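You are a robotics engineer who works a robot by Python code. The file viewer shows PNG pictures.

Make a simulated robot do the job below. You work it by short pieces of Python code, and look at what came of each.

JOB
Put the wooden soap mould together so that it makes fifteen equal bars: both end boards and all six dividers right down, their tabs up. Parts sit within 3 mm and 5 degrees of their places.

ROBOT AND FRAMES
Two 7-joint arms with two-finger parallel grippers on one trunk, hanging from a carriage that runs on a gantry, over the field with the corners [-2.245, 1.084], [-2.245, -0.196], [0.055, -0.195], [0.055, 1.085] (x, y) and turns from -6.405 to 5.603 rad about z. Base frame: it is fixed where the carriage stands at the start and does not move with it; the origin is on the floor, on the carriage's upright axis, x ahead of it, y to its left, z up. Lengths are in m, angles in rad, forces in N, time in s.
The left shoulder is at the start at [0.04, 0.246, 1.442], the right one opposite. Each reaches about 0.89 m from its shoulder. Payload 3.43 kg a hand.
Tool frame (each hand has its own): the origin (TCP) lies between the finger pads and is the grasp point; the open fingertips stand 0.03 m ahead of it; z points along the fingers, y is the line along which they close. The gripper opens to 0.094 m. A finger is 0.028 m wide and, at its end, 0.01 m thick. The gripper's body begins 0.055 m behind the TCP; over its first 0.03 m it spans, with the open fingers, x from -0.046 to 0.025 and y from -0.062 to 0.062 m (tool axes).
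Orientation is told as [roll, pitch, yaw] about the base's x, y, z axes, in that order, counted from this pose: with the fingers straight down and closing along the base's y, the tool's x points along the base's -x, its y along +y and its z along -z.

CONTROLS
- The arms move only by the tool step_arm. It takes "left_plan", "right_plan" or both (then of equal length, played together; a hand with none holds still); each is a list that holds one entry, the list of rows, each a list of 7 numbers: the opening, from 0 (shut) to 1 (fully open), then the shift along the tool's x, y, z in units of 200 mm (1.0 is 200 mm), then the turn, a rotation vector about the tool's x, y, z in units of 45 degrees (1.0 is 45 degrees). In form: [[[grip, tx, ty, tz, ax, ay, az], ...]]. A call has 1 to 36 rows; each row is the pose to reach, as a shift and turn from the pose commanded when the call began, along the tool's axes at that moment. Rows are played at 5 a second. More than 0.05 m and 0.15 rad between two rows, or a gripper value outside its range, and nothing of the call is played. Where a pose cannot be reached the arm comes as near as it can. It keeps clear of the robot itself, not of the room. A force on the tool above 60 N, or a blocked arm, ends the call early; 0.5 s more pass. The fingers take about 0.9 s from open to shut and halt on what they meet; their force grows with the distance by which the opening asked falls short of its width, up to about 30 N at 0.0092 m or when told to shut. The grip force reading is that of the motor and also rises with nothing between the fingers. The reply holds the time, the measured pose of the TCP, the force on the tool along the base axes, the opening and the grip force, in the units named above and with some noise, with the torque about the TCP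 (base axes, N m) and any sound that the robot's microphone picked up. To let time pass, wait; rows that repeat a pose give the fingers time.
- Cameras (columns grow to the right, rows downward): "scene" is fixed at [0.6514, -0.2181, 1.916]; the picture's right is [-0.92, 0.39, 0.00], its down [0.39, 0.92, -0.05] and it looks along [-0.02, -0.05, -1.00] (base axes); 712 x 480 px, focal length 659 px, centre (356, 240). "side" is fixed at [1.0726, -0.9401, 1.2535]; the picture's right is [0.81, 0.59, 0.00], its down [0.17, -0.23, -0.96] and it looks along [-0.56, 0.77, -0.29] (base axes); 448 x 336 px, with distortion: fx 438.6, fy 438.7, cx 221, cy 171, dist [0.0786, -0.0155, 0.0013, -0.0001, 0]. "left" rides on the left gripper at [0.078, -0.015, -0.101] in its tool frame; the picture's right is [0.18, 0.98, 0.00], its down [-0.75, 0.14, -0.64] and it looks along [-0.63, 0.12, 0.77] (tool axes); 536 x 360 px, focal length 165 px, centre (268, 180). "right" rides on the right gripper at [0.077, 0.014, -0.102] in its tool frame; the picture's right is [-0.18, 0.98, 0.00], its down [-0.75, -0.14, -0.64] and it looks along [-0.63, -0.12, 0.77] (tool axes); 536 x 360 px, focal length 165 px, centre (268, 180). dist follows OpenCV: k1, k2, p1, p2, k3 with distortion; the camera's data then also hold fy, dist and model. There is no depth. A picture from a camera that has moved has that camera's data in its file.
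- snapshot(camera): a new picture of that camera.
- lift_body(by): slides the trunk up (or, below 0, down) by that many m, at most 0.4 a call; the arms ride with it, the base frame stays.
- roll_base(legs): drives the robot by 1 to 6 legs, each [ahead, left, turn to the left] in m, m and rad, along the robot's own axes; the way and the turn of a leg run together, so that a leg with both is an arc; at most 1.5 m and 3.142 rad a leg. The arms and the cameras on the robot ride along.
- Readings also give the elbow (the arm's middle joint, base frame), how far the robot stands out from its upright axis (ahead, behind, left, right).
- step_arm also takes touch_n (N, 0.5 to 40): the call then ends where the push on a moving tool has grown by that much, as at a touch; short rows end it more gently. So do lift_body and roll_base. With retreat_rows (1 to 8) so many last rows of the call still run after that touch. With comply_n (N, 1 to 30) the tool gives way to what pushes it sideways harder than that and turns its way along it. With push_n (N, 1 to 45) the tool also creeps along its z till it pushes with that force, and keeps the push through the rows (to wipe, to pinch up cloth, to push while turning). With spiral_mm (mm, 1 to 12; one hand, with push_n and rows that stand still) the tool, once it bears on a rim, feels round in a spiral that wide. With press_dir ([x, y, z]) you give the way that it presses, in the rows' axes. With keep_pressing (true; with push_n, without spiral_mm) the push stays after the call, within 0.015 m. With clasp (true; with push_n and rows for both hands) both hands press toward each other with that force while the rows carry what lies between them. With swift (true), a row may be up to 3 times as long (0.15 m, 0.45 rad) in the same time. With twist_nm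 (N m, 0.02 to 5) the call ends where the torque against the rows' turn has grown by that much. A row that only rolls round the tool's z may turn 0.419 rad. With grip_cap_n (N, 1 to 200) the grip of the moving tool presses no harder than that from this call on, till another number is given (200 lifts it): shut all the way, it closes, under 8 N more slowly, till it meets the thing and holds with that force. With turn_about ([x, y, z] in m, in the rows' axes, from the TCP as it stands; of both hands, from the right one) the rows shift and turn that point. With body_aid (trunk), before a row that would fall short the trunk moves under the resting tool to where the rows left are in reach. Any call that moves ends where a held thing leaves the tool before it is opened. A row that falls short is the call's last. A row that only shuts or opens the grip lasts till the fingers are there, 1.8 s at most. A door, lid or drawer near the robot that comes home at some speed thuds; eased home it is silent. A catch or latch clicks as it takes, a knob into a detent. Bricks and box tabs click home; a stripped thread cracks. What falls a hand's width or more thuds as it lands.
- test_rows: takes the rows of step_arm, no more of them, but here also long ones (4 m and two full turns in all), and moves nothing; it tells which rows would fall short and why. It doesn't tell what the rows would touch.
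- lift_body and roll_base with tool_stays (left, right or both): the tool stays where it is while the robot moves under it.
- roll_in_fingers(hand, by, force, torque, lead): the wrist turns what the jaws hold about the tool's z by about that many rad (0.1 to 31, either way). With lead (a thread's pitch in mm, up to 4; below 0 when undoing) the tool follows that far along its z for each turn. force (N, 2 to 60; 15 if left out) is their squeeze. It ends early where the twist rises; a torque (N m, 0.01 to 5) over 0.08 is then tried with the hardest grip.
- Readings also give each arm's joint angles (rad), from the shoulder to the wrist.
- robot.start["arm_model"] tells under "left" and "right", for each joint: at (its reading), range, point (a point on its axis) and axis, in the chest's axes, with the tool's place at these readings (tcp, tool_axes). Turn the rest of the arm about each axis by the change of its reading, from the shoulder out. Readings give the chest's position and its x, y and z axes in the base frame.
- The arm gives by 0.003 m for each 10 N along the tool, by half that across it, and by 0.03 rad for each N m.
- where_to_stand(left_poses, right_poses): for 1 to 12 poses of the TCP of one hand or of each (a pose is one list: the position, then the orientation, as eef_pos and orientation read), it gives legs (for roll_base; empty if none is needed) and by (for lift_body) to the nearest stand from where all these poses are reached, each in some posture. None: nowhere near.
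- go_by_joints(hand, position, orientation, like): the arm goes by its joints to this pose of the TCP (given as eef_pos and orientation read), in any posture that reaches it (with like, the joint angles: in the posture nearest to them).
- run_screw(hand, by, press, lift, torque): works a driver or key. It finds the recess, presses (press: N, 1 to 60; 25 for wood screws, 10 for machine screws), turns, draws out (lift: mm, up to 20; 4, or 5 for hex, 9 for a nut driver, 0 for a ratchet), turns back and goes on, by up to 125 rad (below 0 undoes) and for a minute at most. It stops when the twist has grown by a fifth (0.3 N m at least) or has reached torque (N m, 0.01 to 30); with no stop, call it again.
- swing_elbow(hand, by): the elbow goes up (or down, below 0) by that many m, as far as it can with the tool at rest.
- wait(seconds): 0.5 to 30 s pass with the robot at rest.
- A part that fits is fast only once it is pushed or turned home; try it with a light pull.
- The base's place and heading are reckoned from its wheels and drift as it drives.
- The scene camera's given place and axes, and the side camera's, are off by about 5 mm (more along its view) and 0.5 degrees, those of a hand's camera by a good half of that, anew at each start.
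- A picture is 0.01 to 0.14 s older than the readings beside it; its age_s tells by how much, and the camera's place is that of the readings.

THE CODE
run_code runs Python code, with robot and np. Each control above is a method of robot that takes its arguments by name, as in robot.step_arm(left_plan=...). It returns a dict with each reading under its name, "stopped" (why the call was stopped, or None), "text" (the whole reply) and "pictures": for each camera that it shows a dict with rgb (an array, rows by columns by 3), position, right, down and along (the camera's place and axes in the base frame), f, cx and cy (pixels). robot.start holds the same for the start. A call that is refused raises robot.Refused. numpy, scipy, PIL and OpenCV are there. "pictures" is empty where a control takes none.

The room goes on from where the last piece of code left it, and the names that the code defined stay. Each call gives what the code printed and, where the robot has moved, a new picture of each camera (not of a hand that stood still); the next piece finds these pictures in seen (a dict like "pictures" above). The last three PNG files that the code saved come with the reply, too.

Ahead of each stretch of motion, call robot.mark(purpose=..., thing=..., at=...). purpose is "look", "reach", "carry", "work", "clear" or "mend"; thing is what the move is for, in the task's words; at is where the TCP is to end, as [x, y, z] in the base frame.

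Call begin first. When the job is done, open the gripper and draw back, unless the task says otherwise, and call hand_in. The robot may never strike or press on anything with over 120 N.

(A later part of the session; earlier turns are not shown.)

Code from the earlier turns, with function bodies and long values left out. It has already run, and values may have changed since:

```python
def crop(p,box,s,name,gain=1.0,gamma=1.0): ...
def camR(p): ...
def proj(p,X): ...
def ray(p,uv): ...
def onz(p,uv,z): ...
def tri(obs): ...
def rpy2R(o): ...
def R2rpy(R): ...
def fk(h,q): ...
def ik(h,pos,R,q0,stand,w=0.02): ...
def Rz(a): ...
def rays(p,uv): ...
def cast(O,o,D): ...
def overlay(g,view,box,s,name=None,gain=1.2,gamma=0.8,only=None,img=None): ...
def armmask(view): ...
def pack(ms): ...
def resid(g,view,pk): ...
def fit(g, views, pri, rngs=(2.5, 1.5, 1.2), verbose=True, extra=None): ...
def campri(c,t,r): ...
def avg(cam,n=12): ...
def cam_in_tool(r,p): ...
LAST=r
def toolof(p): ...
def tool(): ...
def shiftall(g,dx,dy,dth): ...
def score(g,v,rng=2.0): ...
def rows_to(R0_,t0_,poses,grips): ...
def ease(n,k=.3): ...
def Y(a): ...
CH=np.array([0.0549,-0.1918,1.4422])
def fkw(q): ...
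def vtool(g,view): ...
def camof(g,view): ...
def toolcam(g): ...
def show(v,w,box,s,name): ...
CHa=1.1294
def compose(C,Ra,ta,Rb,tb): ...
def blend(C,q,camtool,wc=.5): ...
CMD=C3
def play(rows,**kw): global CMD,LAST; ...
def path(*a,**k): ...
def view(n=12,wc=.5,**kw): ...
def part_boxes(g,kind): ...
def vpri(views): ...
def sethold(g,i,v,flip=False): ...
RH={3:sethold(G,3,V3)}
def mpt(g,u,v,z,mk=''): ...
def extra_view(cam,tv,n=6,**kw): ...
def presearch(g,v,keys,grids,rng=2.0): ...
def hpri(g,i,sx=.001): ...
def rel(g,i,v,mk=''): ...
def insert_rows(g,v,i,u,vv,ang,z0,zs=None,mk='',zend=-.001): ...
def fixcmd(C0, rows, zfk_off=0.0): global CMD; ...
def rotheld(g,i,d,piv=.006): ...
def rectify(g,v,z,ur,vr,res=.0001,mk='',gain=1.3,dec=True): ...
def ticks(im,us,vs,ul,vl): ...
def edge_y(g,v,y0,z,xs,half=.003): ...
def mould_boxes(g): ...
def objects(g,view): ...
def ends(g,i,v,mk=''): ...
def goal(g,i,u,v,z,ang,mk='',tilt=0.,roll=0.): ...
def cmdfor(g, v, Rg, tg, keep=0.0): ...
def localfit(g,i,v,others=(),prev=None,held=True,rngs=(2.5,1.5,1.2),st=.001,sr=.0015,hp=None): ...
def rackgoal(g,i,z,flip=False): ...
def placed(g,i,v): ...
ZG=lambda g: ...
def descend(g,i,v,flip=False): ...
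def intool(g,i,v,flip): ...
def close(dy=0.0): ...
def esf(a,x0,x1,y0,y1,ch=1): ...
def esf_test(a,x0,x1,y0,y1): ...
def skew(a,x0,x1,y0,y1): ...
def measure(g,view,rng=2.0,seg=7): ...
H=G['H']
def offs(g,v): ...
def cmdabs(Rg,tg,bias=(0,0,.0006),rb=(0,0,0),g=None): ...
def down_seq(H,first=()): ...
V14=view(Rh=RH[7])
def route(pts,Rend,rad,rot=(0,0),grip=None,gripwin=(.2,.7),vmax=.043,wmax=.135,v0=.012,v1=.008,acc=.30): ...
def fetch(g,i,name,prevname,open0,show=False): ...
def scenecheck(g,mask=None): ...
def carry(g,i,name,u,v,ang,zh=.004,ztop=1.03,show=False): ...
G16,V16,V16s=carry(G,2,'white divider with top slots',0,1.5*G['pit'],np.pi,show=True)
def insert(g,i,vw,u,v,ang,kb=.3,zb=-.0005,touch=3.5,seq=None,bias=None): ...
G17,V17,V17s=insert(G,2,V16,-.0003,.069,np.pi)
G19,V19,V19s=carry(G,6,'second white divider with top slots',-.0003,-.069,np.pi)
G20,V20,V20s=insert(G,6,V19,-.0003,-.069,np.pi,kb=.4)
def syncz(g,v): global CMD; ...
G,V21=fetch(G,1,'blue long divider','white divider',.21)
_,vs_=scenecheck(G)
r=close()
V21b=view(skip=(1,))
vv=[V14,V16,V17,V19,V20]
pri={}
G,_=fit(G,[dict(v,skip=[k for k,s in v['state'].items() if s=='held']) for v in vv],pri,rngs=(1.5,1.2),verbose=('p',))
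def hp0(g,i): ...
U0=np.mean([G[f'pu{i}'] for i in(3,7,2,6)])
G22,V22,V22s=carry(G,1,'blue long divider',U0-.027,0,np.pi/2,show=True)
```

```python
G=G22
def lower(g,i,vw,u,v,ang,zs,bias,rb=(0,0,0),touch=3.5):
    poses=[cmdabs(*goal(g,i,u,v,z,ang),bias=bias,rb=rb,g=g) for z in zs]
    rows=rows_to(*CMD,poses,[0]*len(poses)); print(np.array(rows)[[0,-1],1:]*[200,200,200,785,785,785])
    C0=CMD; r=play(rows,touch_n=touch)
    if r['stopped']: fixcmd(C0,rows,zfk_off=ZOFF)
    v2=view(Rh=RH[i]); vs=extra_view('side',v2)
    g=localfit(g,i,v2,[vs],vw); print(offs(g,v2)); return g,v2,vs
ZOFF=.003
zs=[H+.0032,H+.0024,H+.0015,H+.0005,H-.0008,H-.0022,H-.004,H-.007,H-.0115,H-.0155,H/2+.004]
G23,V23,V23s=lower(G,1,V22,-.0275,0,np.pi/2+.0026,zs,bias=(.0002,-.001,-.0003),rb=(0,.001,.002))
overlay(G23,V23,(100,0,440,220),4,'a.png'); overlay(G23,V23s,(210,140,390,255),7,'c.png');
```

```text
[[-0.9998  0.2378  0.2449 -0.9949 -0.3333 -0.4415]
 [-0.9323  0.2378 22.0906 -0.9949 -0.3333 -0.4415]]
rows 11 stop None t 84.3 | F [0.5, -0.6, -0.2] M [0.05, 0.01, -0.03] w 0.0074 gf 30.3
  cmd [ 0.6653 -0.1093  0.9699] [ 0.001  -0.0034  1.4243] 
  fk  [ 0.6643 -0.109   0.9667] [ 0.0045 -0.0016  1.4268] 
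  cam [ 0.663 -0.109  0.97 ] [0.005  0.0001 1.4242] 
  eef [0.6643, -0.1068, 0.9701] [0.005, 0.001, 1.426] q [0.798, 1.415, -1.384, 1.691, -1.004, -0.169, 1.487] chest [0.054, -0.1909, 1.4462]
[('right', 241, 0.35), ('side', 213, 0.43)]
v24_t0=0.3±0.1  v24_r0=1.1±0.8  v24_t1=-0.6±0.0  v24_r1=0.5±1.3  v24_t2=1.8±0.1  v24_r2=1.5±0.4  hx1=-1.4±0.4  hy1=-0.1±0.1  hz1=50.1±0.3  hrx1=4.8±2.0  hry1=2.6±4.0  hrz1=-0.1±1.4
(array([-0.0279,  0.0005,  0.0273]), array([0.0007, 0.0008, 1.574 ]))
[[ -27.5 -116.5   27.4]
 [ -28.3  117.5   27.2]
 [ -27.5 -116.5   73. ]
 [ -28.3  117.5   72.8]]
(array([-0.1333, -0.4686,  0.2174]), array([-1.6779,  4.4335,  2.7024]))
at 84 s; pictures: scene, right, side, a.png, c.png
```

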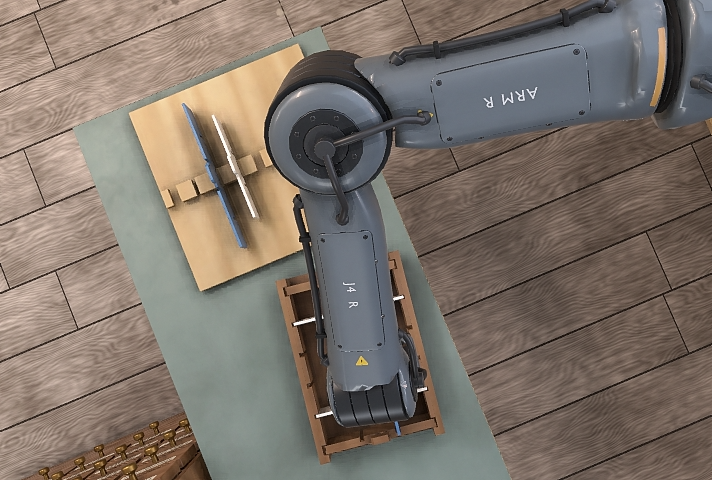

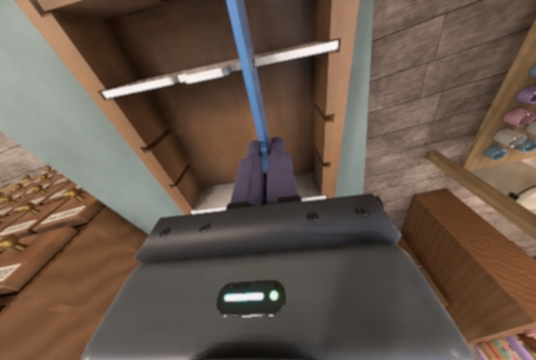

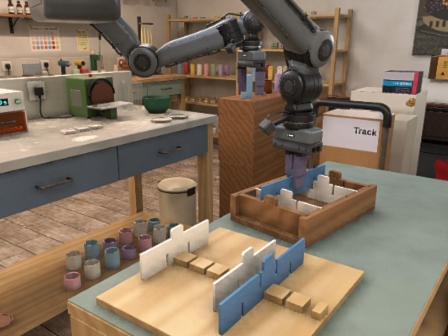

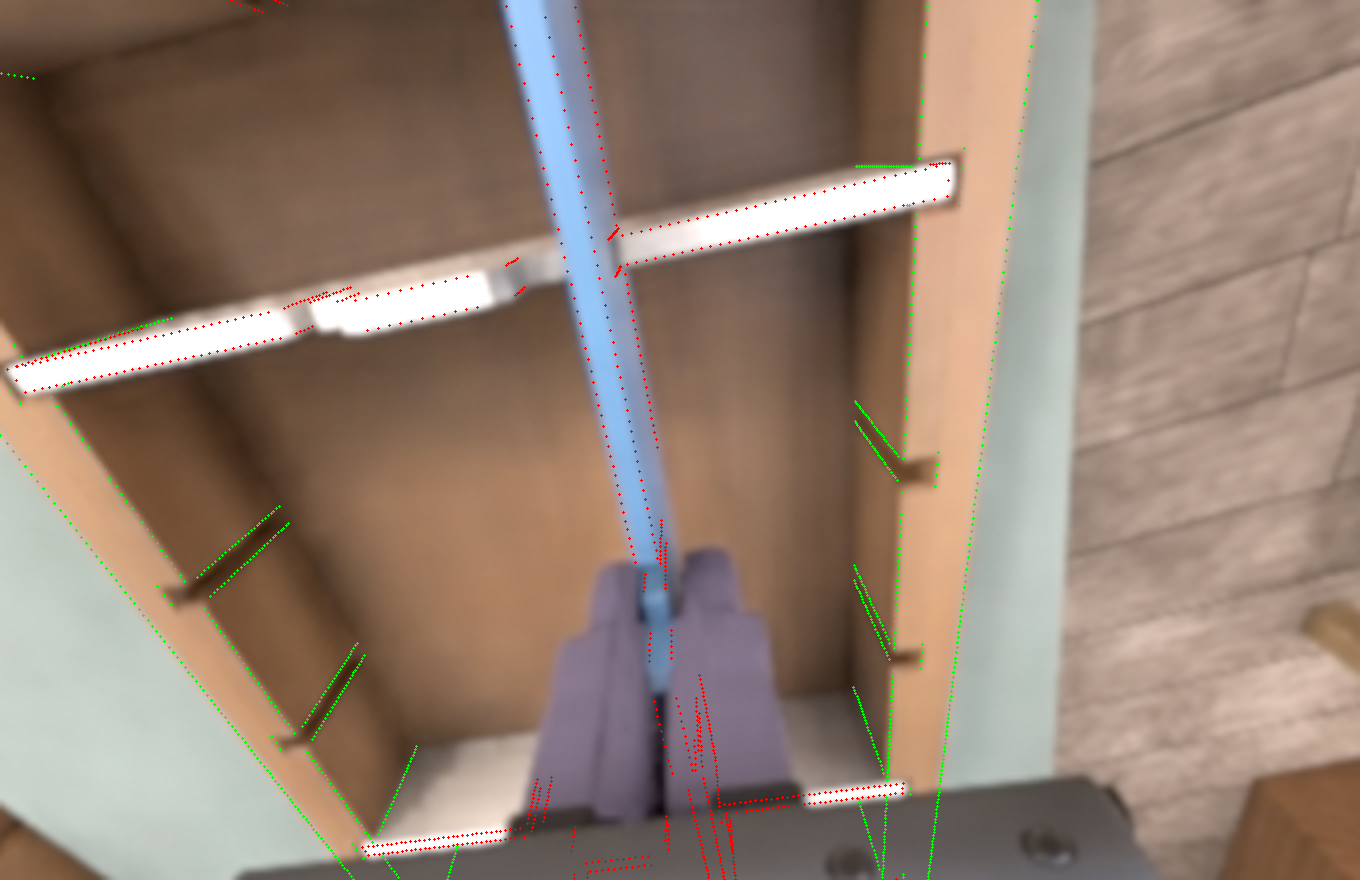

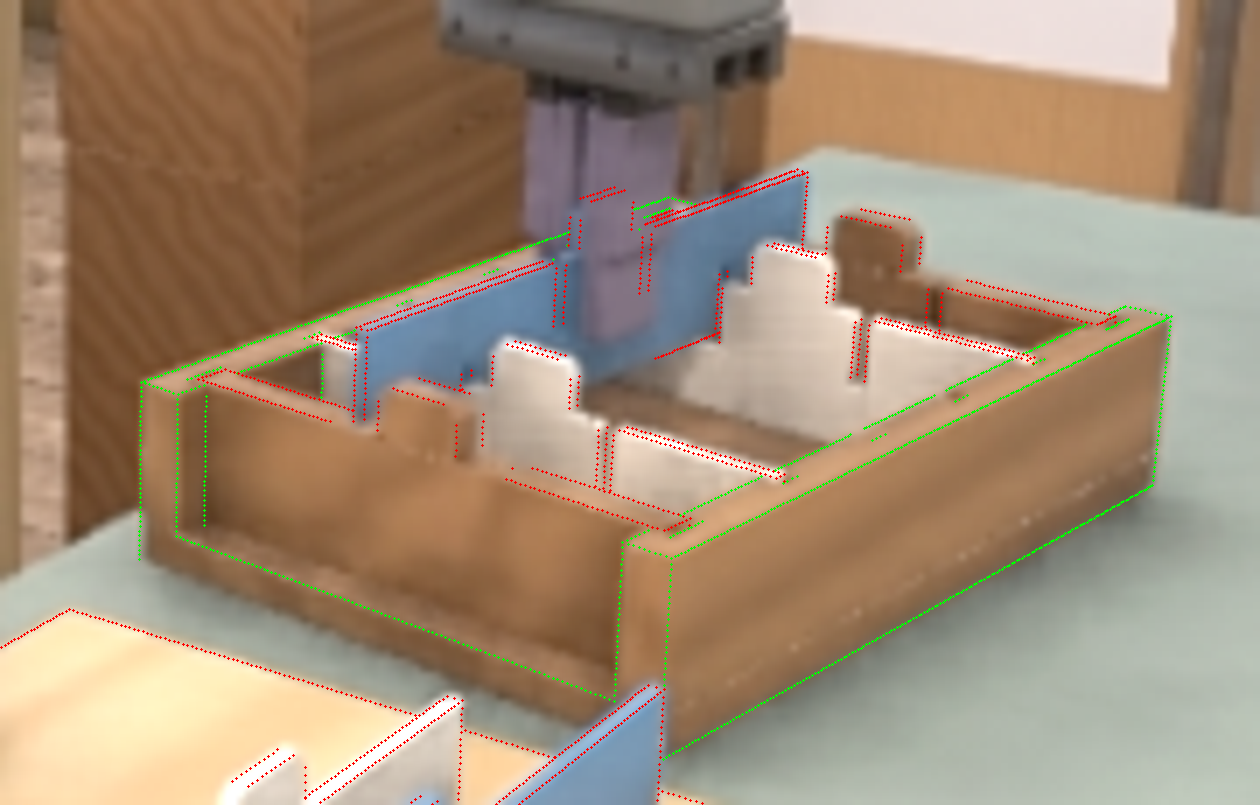

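```python
G=G23
zs=[H/2+.0032,H/2+.0018,H/2+.0005,H/2-.0008,H/2-.0022,H/2-.004,H/2-.007,.0115,.0075,.004,.002,.0005,-.0009]
G24,V24,V24s=lower(G,1,V23,-.0274,0,np.pi/2+.002,zs,bias=(0,-.0005,0),rb=(0,.002,.002))
overlay(G24,V24,(100,0,440,220),4,'a.png'); overlay(G24,V24s,(210,140,390,255),7,'c.png');
```

```text
[[ 0.4998 -0.3552  1.1983 -1.7653  0.8583  0.5433]
 [ 0.5914 -0.3818 27.944  -1.7653  0.8583  0.5433]]
rows 13 stop stopped in row 13 (right hand): the force on the tool changed by as much as was asked; the commanded pose now lies on the row's line, as far along as the tool got t 87.6 | F [-0.6, 0.3, 0.2] M [0.04, 0.04, -0.02] w 0.0074 gf 30.1
  cmd [ 0.6656 -0.1098  0.942 ] [ 0.0028 -0.0026  1.4238] 
  fk  [ 0.6644 -0.1088  0.9392] [ 0.0043 -0.003   1.4273] 
  cam [ 0.6633 -0.1098  0.9423] [ 0.0035 -0.004   1.4253] 
  eef [0.6656, -0.1081, 0.9437] [0.005, -0.001, 1.428] q [0.759, 1.368, -1.401, 1.627, -0.944, -0.175, 1.459] chest [0.054, -0.1908, 1.4462]
["stopped in row 13 (right hand): the force on the tool changed by as much as was asked; the commanded pose now lies on the row's line, as far along as the tool got"]
cmd now [ 0.6656 -0.1098  0.9422] [ 0.0028 -0.0026  1.4238]
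[('right', 234, 0.5), ('side', 217, 0.42)]
v25_t0=0.2±0.1  v25_r0=1.1±0.7  v25_t1=-0.6±0.0  v25_r1=0.9±1.0  v25_t2=2.3±0.1  v25_r2=2.3±0.3  hx1=-1.4±0.5  hy1=-0.2±0.2  hz1=50.1±0.3  hrx1=4.3±5.0  hry1=2.4±4.9  hrz1=0.3±1.6
(array([-0.0277,  0.0005,  0.0001]), array([ 0.0006, -0.0021,  1.5752]))
[[ -27.2 -116.5   -0.1]
 [ -28.2  117.5    0.4]
 [ -27.2 -116.6   45.5]
 [ -28.2  117.4   45.9]]
(array([-0.3571, -0.1415,  0.8026]), array([1.8817, 2.1566, 4.8484]))
at 88 s; pictures: scene, right, side, a.png, c.png
```

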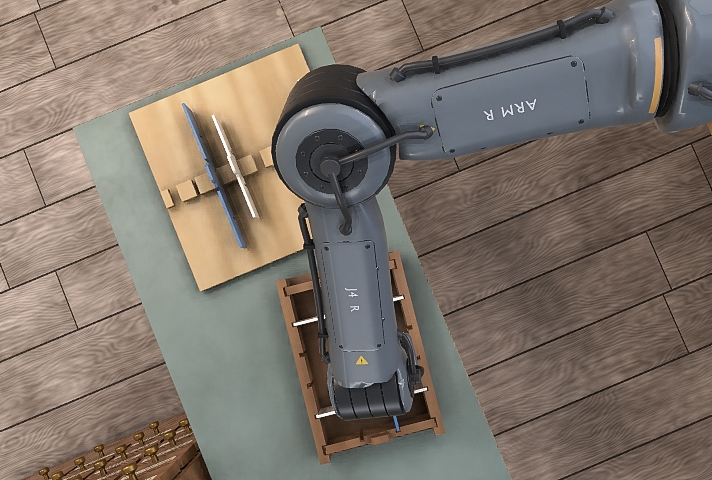

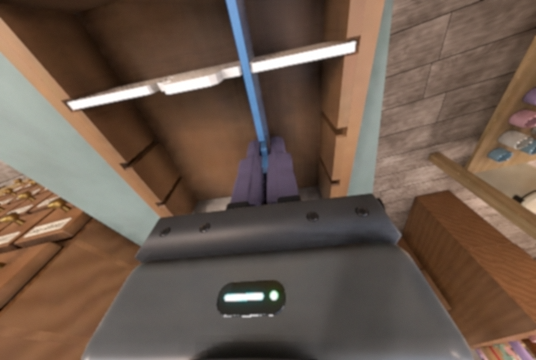

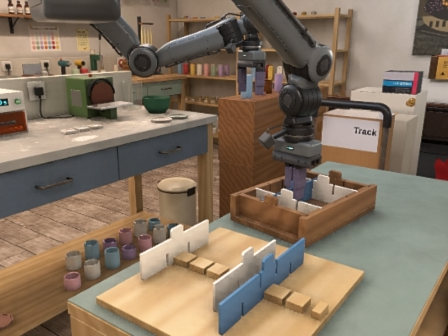

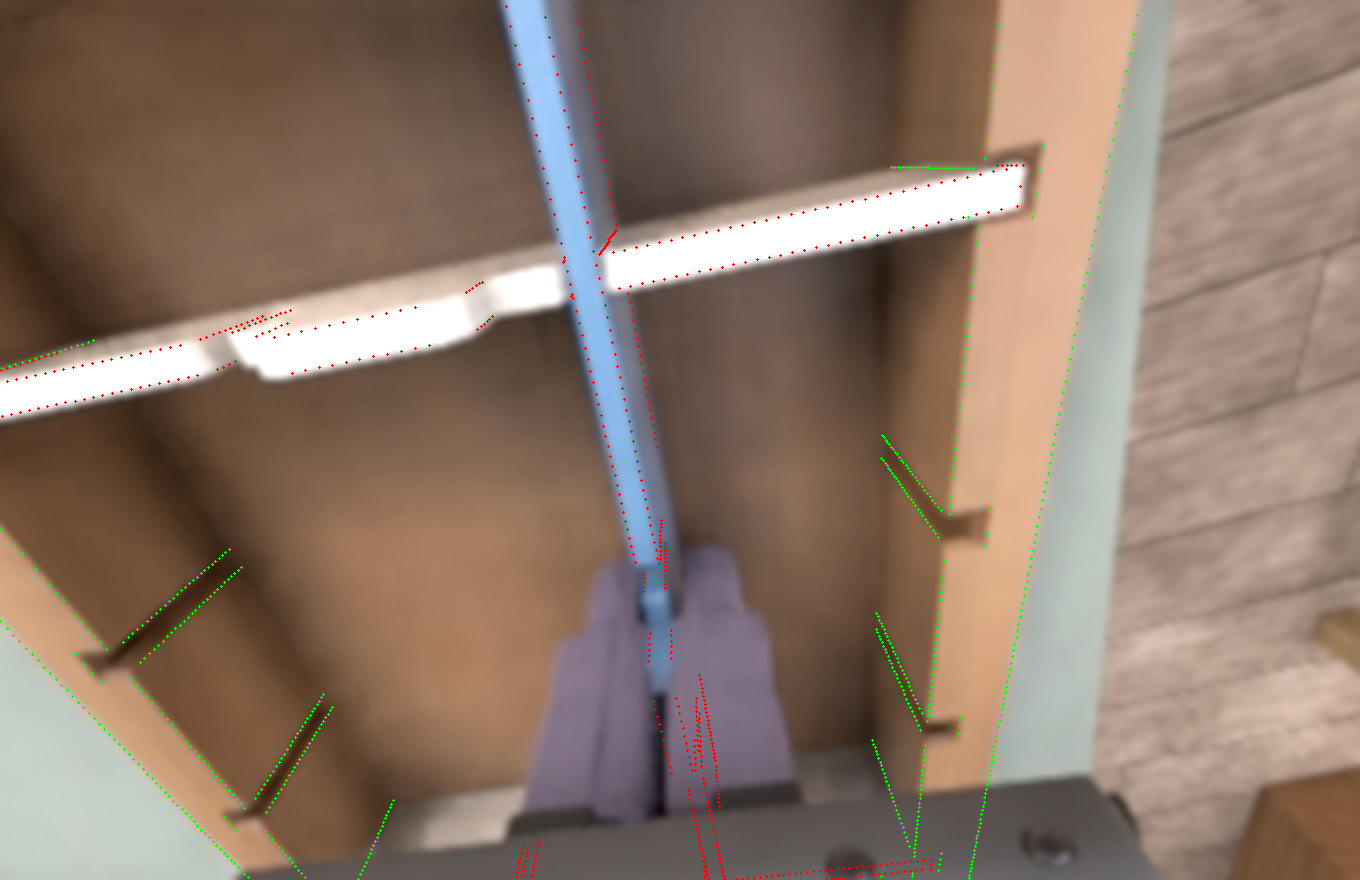

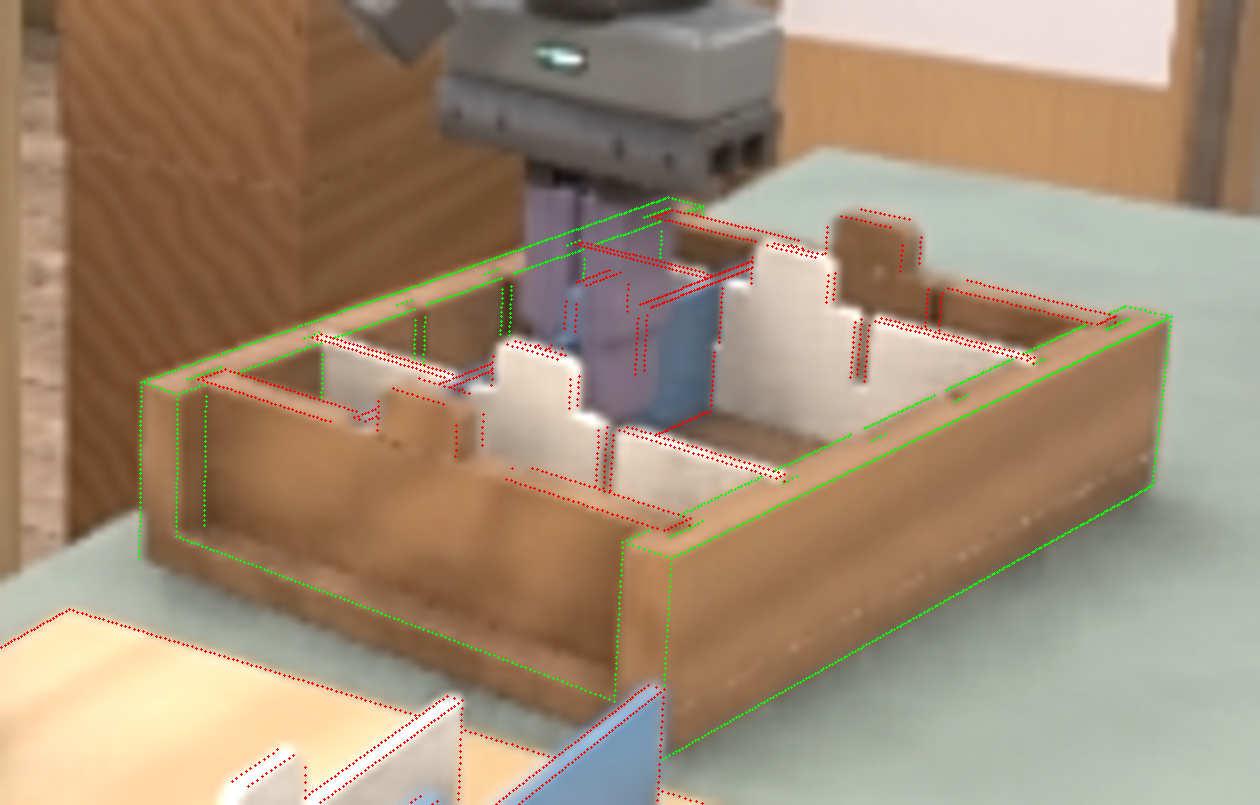

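```python
G=G24; placed(G,1,V24); syncz(G,V24)
G,V25=fetch(G,5,'second blue long divider','blue long divider',.21)
_,vs_=scenecheck(G); overlay(G,vs_,(265,240,455,475),5,'b.png');
```

```text
every row is in reach
rows 1 stop None t 88.2 | F [-0.8, 0.4, -0.5] M [0.0, -0.02, 0.01] w 0.0198 gf 0.1
  cmd [ 0.6656 -0.1098  0.9432] [ 0.0028 -0.0026  1.4238] 
  fk  [ 0.665 -0.11   0.939] [ 0.0032 -0.0026  1.4275] 
  cam [ 0.6647 -0.1088  0.9431] [ 0.0021 -0.0037  1.4268] 
  eef [0.6641, -0.108, 0.9434] [0.005, -0.001, 1.428] q [0.757, 1.37, -1.401, 1.627, -0.942, -0.175, 1.457] chest [0.054, -0.1908, 1.4462]
rows 19 stop None t 92.4 | F [0.4, 0.1, -0.3] M [-0.03, 0.0, -0.01] w 0.0198 gf 0.0
  cmd [ 0.7937 -0.4468  0.9398] [0.     0.     1.5705] 
  fk  [ 0.792  -0.4469  0.9352] [ 0.0024 -0.0007  1.5669] 
  cam [ 0.7901 -0.447   0.9396] [ 0.0018 -0.0012  1.5668] 
  eef [0.7927, -0.4467, 0.9399] [0.0, -0.001, 1.567] q [0.599, 1.628, -1.934, 1.154, -0.264, 0.454, 0.995] chest [0.0546, -0.1903, 1.4462]
[('right', 156, 0.39)]
v26_t0=0.2±0.0  v26_r0=0.5±0.8  v26_t1=-0.3±0.1  v26_r1=-2.0±0.5  v26_t2=2.8±0.1  v26_r2=1.2±0.5
part in tool [-0.0003 -0.0006  0.0505] [ 0.0001  0.0014 -0.0027]
(array([-0.5611, -0.413 ,  0.5083]), array([ 1.3997,  0.327 , -2.4172]))
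[('scene', 170, 0.19)]
mx=692.8±0.1  my=-112.8±0.3  ma=-147.0±0.9  pu3=-0.9±0.3  pv3=119.3±0.3  pa3=3142.0±2.7  pu7=-0.3±0.4  pv7=-119.2±0.3  pa7=1.1±2.1  pu2=-0.2±2.0  pv2=69.5±0.3  pa2=3142.6±2.5  pu6=-0.3±2.0  pv6=-68.6±0.3  pa6=3140.9±3.2  pu1=-27.8±0.1  pv1=0.4±2.0  pa1=1574.8±1.6
mould moved [np.float64(0.11), np.float64(-0.0), np.float64(-0.05)]
at 92 s; pictures: scene, right, side, a.png, b.png
```

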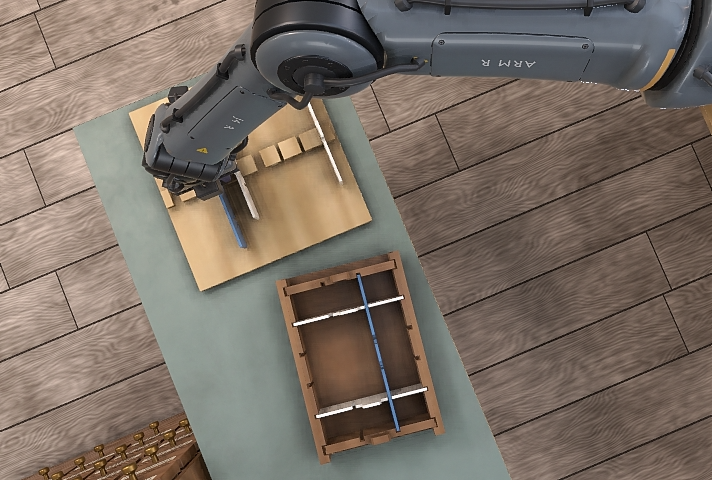

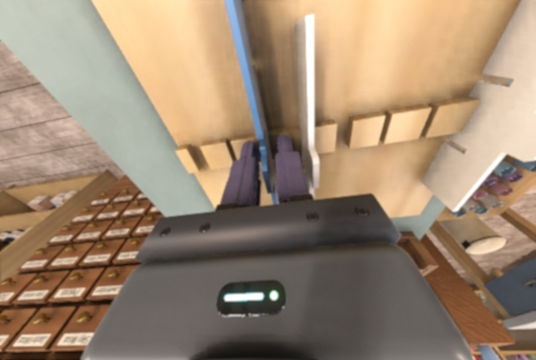

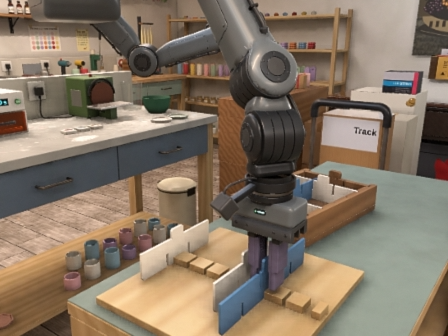

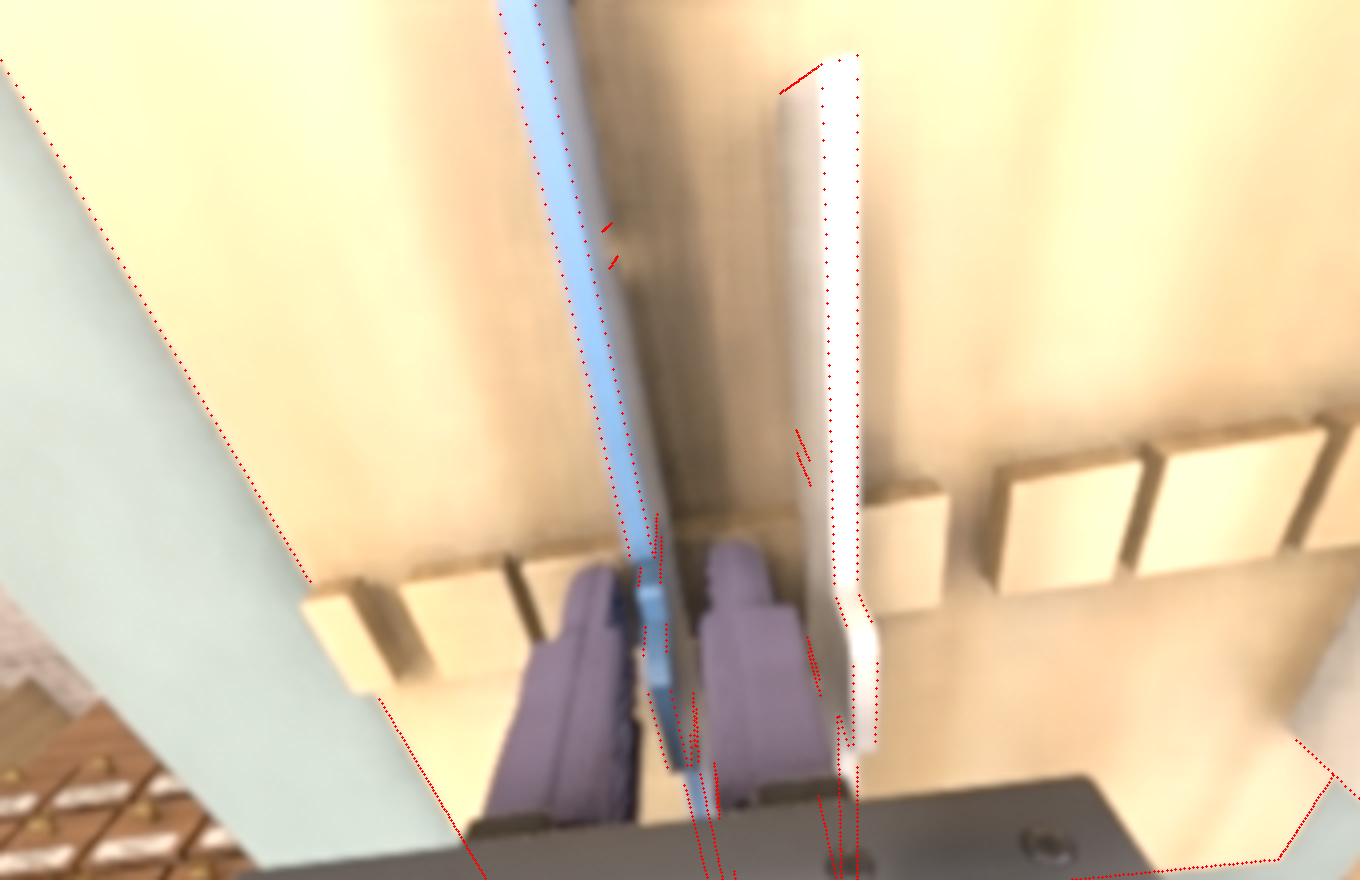

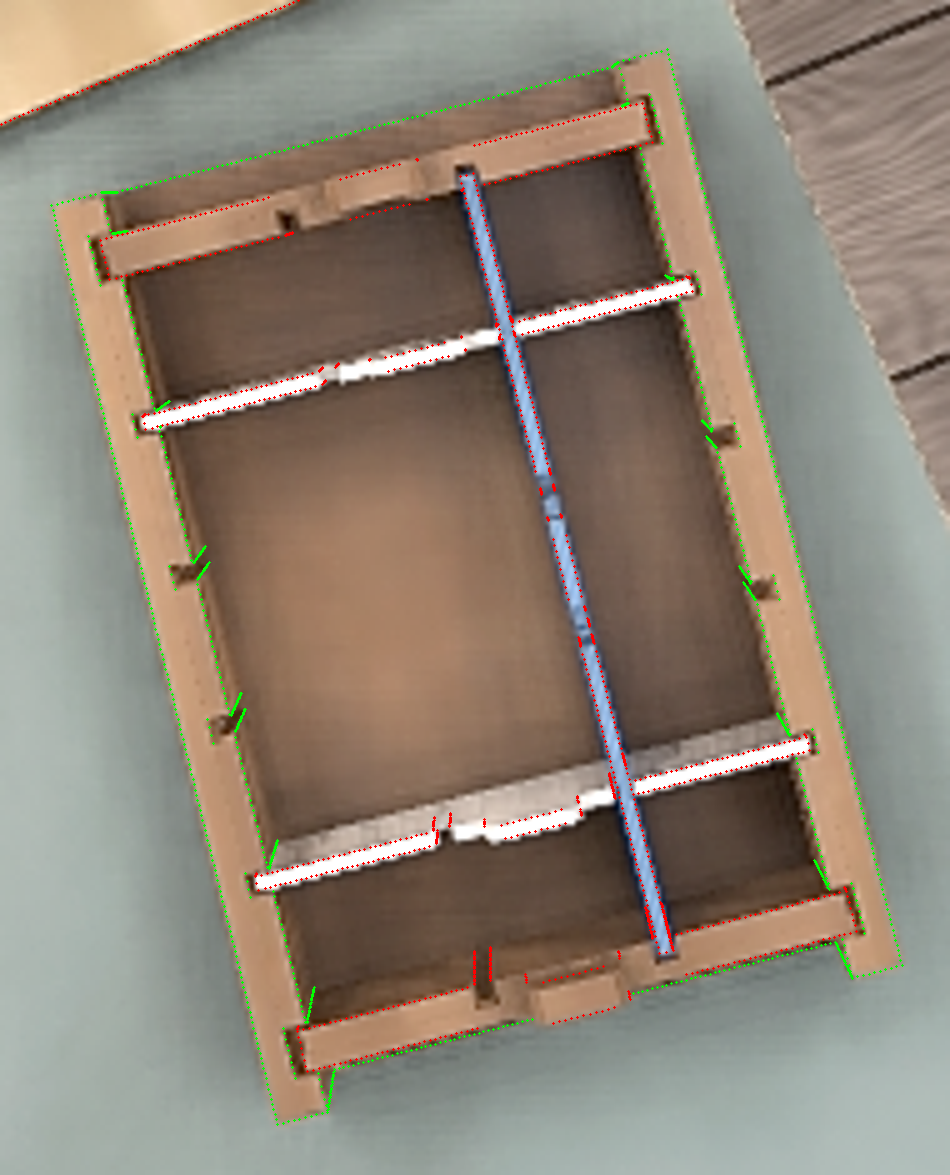

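```python
G.update(pv2=.0695,pv6=-.0686,pv7=-.1189)
def fkw(q):
    t,R,_=fk('right',q); return Rz(CHa)@R,Rz(CHa)@t+np.array([CH[0],CH[1],LAST['chest position'][2]])
ZOFF=0.0
r=close(); assert 0.002<r['right_gripper_width']<0.009 and r['right_finger_force']>15
V25b=view(skip=(5,)); G=localfit(G,None,V25b,held=False,st=.0015); RH[5]=sethold(G,5,V25b)
G26,V26,V26s=carry(G,5,'second blue long divider',.0265,0,np.pi/2+.0026)
g,_=fit(G26,[V26,V26s],{**{k:(None,s[1]) for k,s in campri('v'+V26['id'],.001,.0015).items()},**{k:(None,.001) for k in('pv1','pu1','pv6','pu6','pv2','pu2','pu7')},'pa1':(None,.003),'pa6':(None,.004)},rngs=(1.5,1.2)); print(rel(g,5,V26))
overlay(G26,V26,(100,0,440,220),4,'a.png'); overlay(G26,V26s,(210,140,390,255),7,'c.png');
```

```text
rows 1 stop None t 93.4 | F [0.2, -0.2, 0.4] M [-0.02, -0.03, -0.03] w 0.0074 gf 29.9
  cmd [ 0.7937 -0.4468  0.9398] [0.     0.     1.5705] 
  fk  [ 0.7926 -0.4478  0.9401] [0.0009 0.     1.5658] 
  cam [ 0.7902 -0.447   0.9396] [ 0.0015 -0.0012  1.5669] 
  eef [0.7927, -0.4467, 0.9399] [0.0, -0.001, 1.567] q [0.599, 1.63, -1.934, 1.154, -0.264, 0.454, 0.995] chest [0.0546, -0.1903, 1.4462]
[('right', 112, 0.47)]
v27_t0=0.1±0.0  v27_r0=0.9±1.0  v27_t1=0.1±0.1  v27_r1=-1.5±0.6  v27_t2=0.4±0.1  v27_r2=1.9±0.5
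part in tool [-0.0004 -0.0005  0.0506] [-0.0003  0.0015 -0.0025]
every row is in reach
rows 19 stop None t 97.7 | F [-0.6, 0.8, -1.2] M [-0.01, 0.02, 0.0] w 0.0074 gf 30.2
  cmd [ 0.7189 -0.1171  0.9924] [ 0.     -0.0015  1.4265] 
  fk  [ 0.7195 -0.117   0.9924] [ 0.0015 -0.0012  1.4313] 
  cam [ 0.7178 -0.1169  0.9909] [ 0.0007 -0.0005  1.4303] 
  eef [0.7204, -0.1149, 0.9931] [0.002, 0.0, 1.431] q [0.759, 1.428, -1.246, 1.548, -1.086, -0.091, 1.347] chest [0.0538, -0.1907, 1.4437]
[('right', 245, 0.29), ('side', 188, 0.41)]
v28_t0=0.4±0.1  v28_r0=0.5±0.9  v28_t1=-0.3±0.1  v28_r1=0.9±1.1  v28_t2=0.1±0.1  v28_r2=1.3±0.4  hx5=-0.4±0.4  hy5=-0.0±0.1  hz5=50.4±0.4  hrx5=2.7±1.5  hry5=1.0±2.6  hrz5=-0.1±1.2
(array([ 0.0272, -0.0001,  0.0493]), array([-0.0006, -0.0002,  1.5791]))
[[  28.1 -117.1   49.2]
 [  26.2  116.9   49.3]
 [  28.1 -117.1   94.8]
 [  26.2  116.9   94.9]]
(array([ 0.7515, -0.1499,  0.0955]), array([-0.3119,  2.0597,  5.6249]))
[('right', 248, 0.24), ('side', 190, 0.41)]
v28_t0=0.4±0.1  v28_t1=-0.1±0.2  v28_t2=0.1±0.1  v28_r0=0.3±0.9  v28_r1=0.9±1.3  v28_r2=1.1±0.6  pv1=0.6±0.6  pu1=-27.8±0.1  pv6=-68.4±0.2  pu6=-0.2±0.3  pv2=69.3±0.3  pu2=-0.3±0.7  pu7=-0.4±0.6  pa1=1575.1±2.0  pa6=3140.6±0.9
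(array([0.0272, 0.0001, 0.0493]), array([-0.0006, -0.0001,  1.579 ]))
at 98 s; pictures: scene, right, side, a.png, c.png
```

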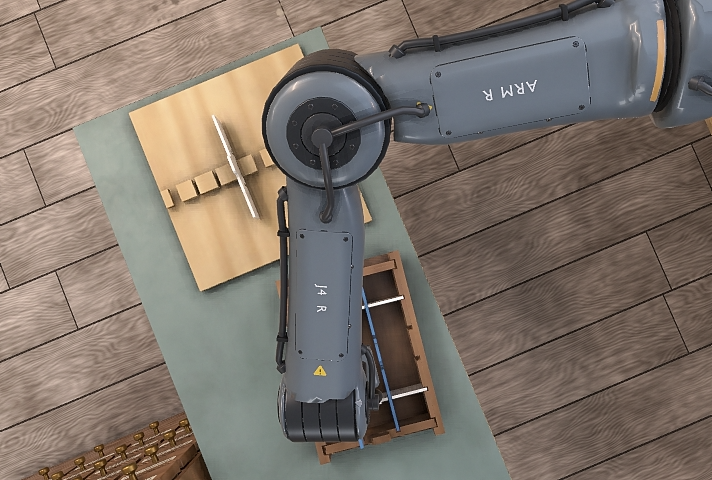

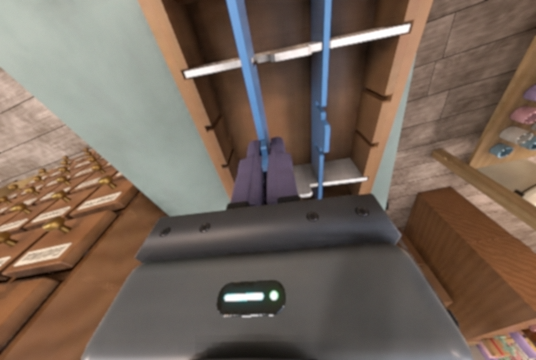

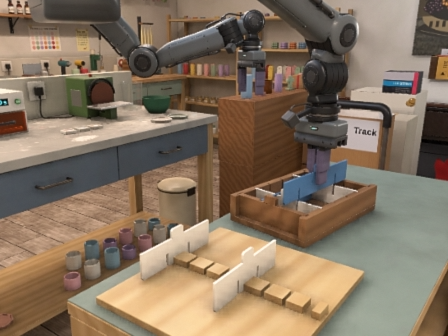

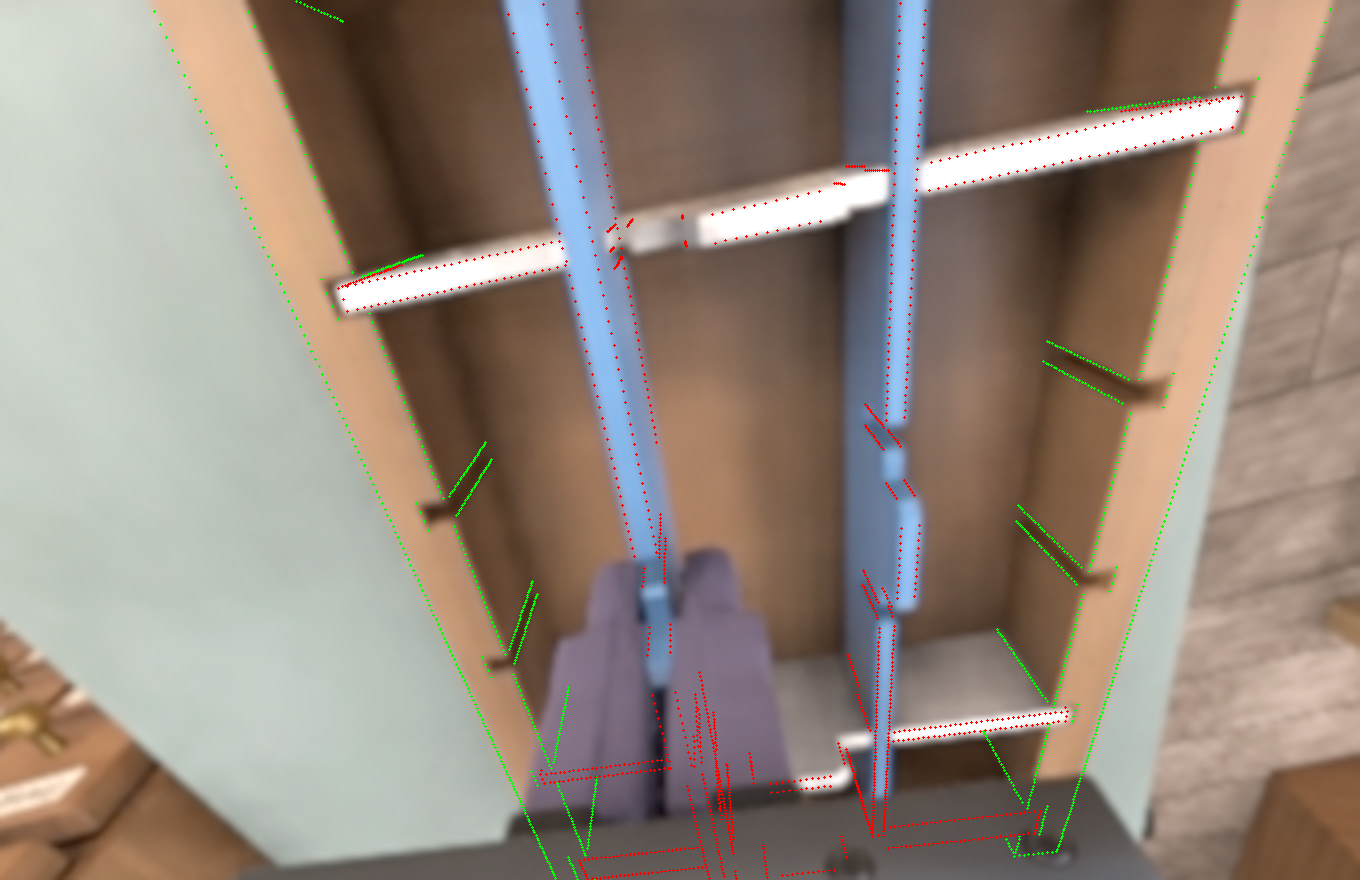

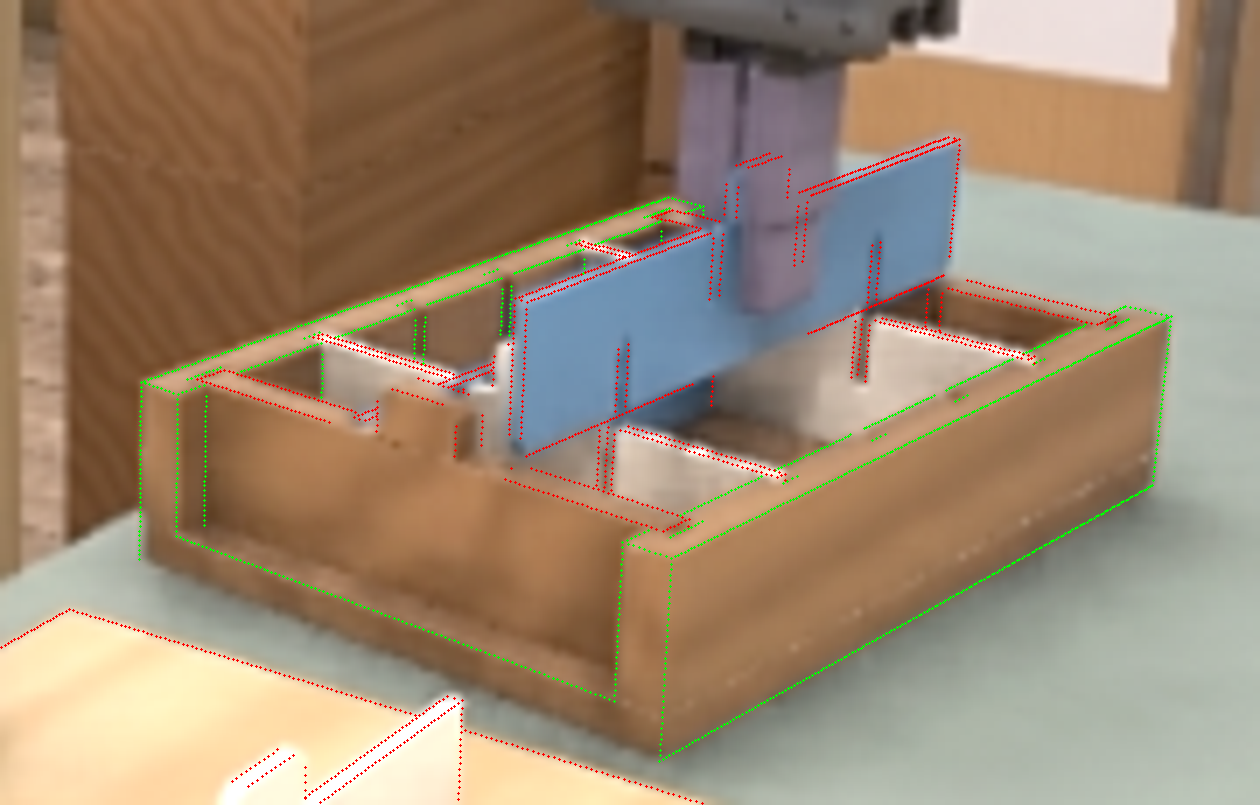

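```python
G=G26
G27,V27,V27s=lower(G,5,V26,.02645,0,np.pi/2+.0026,[H+.003,H+.0022,H+.0016],bias=(.0003,-.0002,0),rb=(0,.001,.004))
```

```text
[[-0.1396  0.235   0.8807 -1.6714  0.4931  4.0744]
 [-0.1375  0.235   2.2807 -1.6714  0.4931  4.0744]]
rows 3 stop None t 98.6 | F [0.7, 0.8, -0.9] M [-0.02, 0.01, -0.04] w 0.0074 gf 30.1
  cmd [ 0.7187 -0.1169  0.9901] [ 0.0017 -0.001   1.4224] 
  fk  [ 0.7188 -0.117   0.99  ] [ 0.0014 -0.0002  1.4222] 
  cam [ 0.7173 -0.1164  0.9895] [ 0.0018 -0.002   1.4203] 
  eef [0.7181, -0.1158, 0.9918] [0.002, 0.0, 1.42] q [0.756, 1.424, -1.248, 1.545, -1.082, -0.093, 1.356] chest [0.0538, -0.1907, 1.4437]
[('right', 253, 0.28), ('side', 191, 0.44)]
v29_t0=0.4±0.1  v29_r0=0.2±0.8  v29_t1=-0.3±0.1  v29_r1=0.5±1.0  v29_t2=0.3±0.1  v29_r2=1.7±0.4  hx5=-0.6±0.4  hy5=-0.0±0.1  hz5=50.3±0.3  hrx5=2.7±1.5  hry5=0.3±3.7  hrz5=-0.2±1.2
(array([0.0267, 0.0001, 0.0472]), array([-0.0005, -0.0009,  1.5701]))
[[  26.6 -116.9   47.1]
 [  26.8  117.1   47.3]
 [  26.6 -116.9   92.7]
 [  26.8  117.1   92.9]]
(array([ 0.5513, -0.2905,  0.2547]), array([0.1792, 0.5145, 0.5224]))
at 99 s; pictures: scene, side
```

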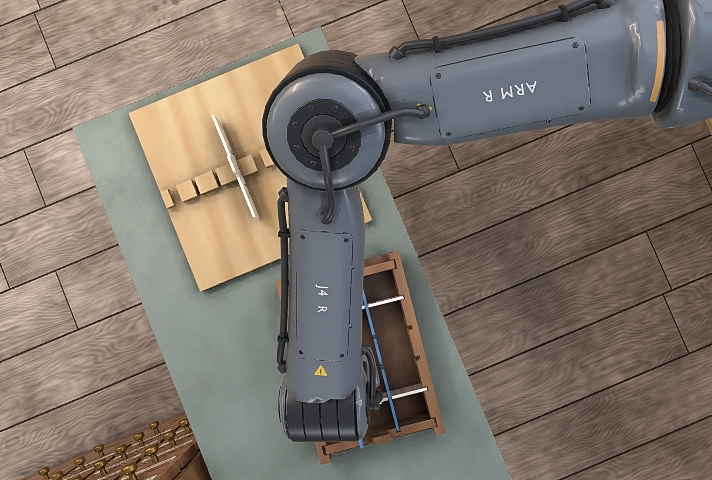

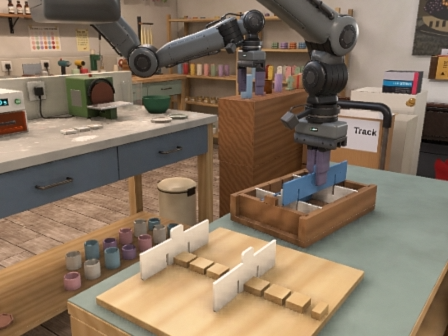

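```python
G=G27
def seq2(H,first=()): return list(first)+[H+.0005,H-.0008,H-.0022,H-.004,H-.007,H-.0115,H-.0155,H/2+.004,H/2+.002,H/2+.0005,H/2-.0008,H/2-.0022,H/2-.004,H/2-.007,.0115,.0075,.004,.002,.0005,-.0009]
G28,V28,V28s=lower(G,5,V27,.02645,.0002,np.pi/2+.0024,seq2(H,[H+.0013]),bias=(.0004,-.0002,.0002),rb=(0,.0005,.0005))
overlay(G28,V28,(100,0,440,220),4,'a.png'); overlay(G28,V28s,(210,140,390,255),7,'c.png');
```

```text
[[-0.0376  0.0919  0.5644 -0.5158  0.7589 -3.1627]
 [ 0.011   0.0122 48.056  -0.5158  0.7589 -3.1627]]
rows 21 stop stopped in row 21 (right hand): the force on the tool changed by as much as was asked; the commanded pose now lies on the row's line, as far along as the tool got t 103.6 | F [0.4, 0.0, -0.2] M [-0.01, -0.01, 0.01] w 0.0074 gf 29.9
  cmd [ 0.7186 -0.1169  0.942 ] [ 0.0022 -0.0003  1.4256] 
  fk  [ 0.7182 -0.1186  0.9426] [0.0008 0.0024 1.4226] 
  cam [ 0.717  -0.1166  0.9433] [ 0.0019 -0.0018  1.4212] 
  eef [0.718, -0.1166, 0.9435] [0.002, 0.0, 1.42] q [0.777, 1.351, -1.381, 1.447, -0.969, -0.086, 1.33] chest [0.0538, -0.1907, 1.4433]
["stopped in row 21 (right hand): the force on the tool changed by as much as was asked; the commanded pose now lies on the row's line, as far along as the tool got"]
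cmd now [ 0.7186 -0.1169  0.9426] [ 0.0022 -0.0003  1.4256]
[('right', 291, 0.57), ('side', 165, 0.38)]
v30_t0=0.3±0.0  v30_r0=1.8±0.7  v30_t1=0.3±0.0  v30_r1=2.0±0.5  v30_t2=0.6±0.0  v30_r2=3.0±0.3  hx5=-0.6±0.5  hy5=-0.1±0.2  hz5=50.3±0.3  hrx5=2.3±5.0  hry5=0.0±4.9  hrz5=0.4±1.6
(array([ 0.0262, -0.0001,  0.0001]), array([ 0.0013, -0.0012,  1.5714]))
[[  26.3 -117.1   -0.1]
 [  26.2  116.9    0.2]
 [  26.4 -117.1   45.5]
 [  26.2  116.9   45.8]]
(array([ 0.1869, -0.5313,  0.5953]), array([ 0.9469,  1.3764, -0.7004]))
at 104 s; pictures: scene, right, side, a.png, c.png
```

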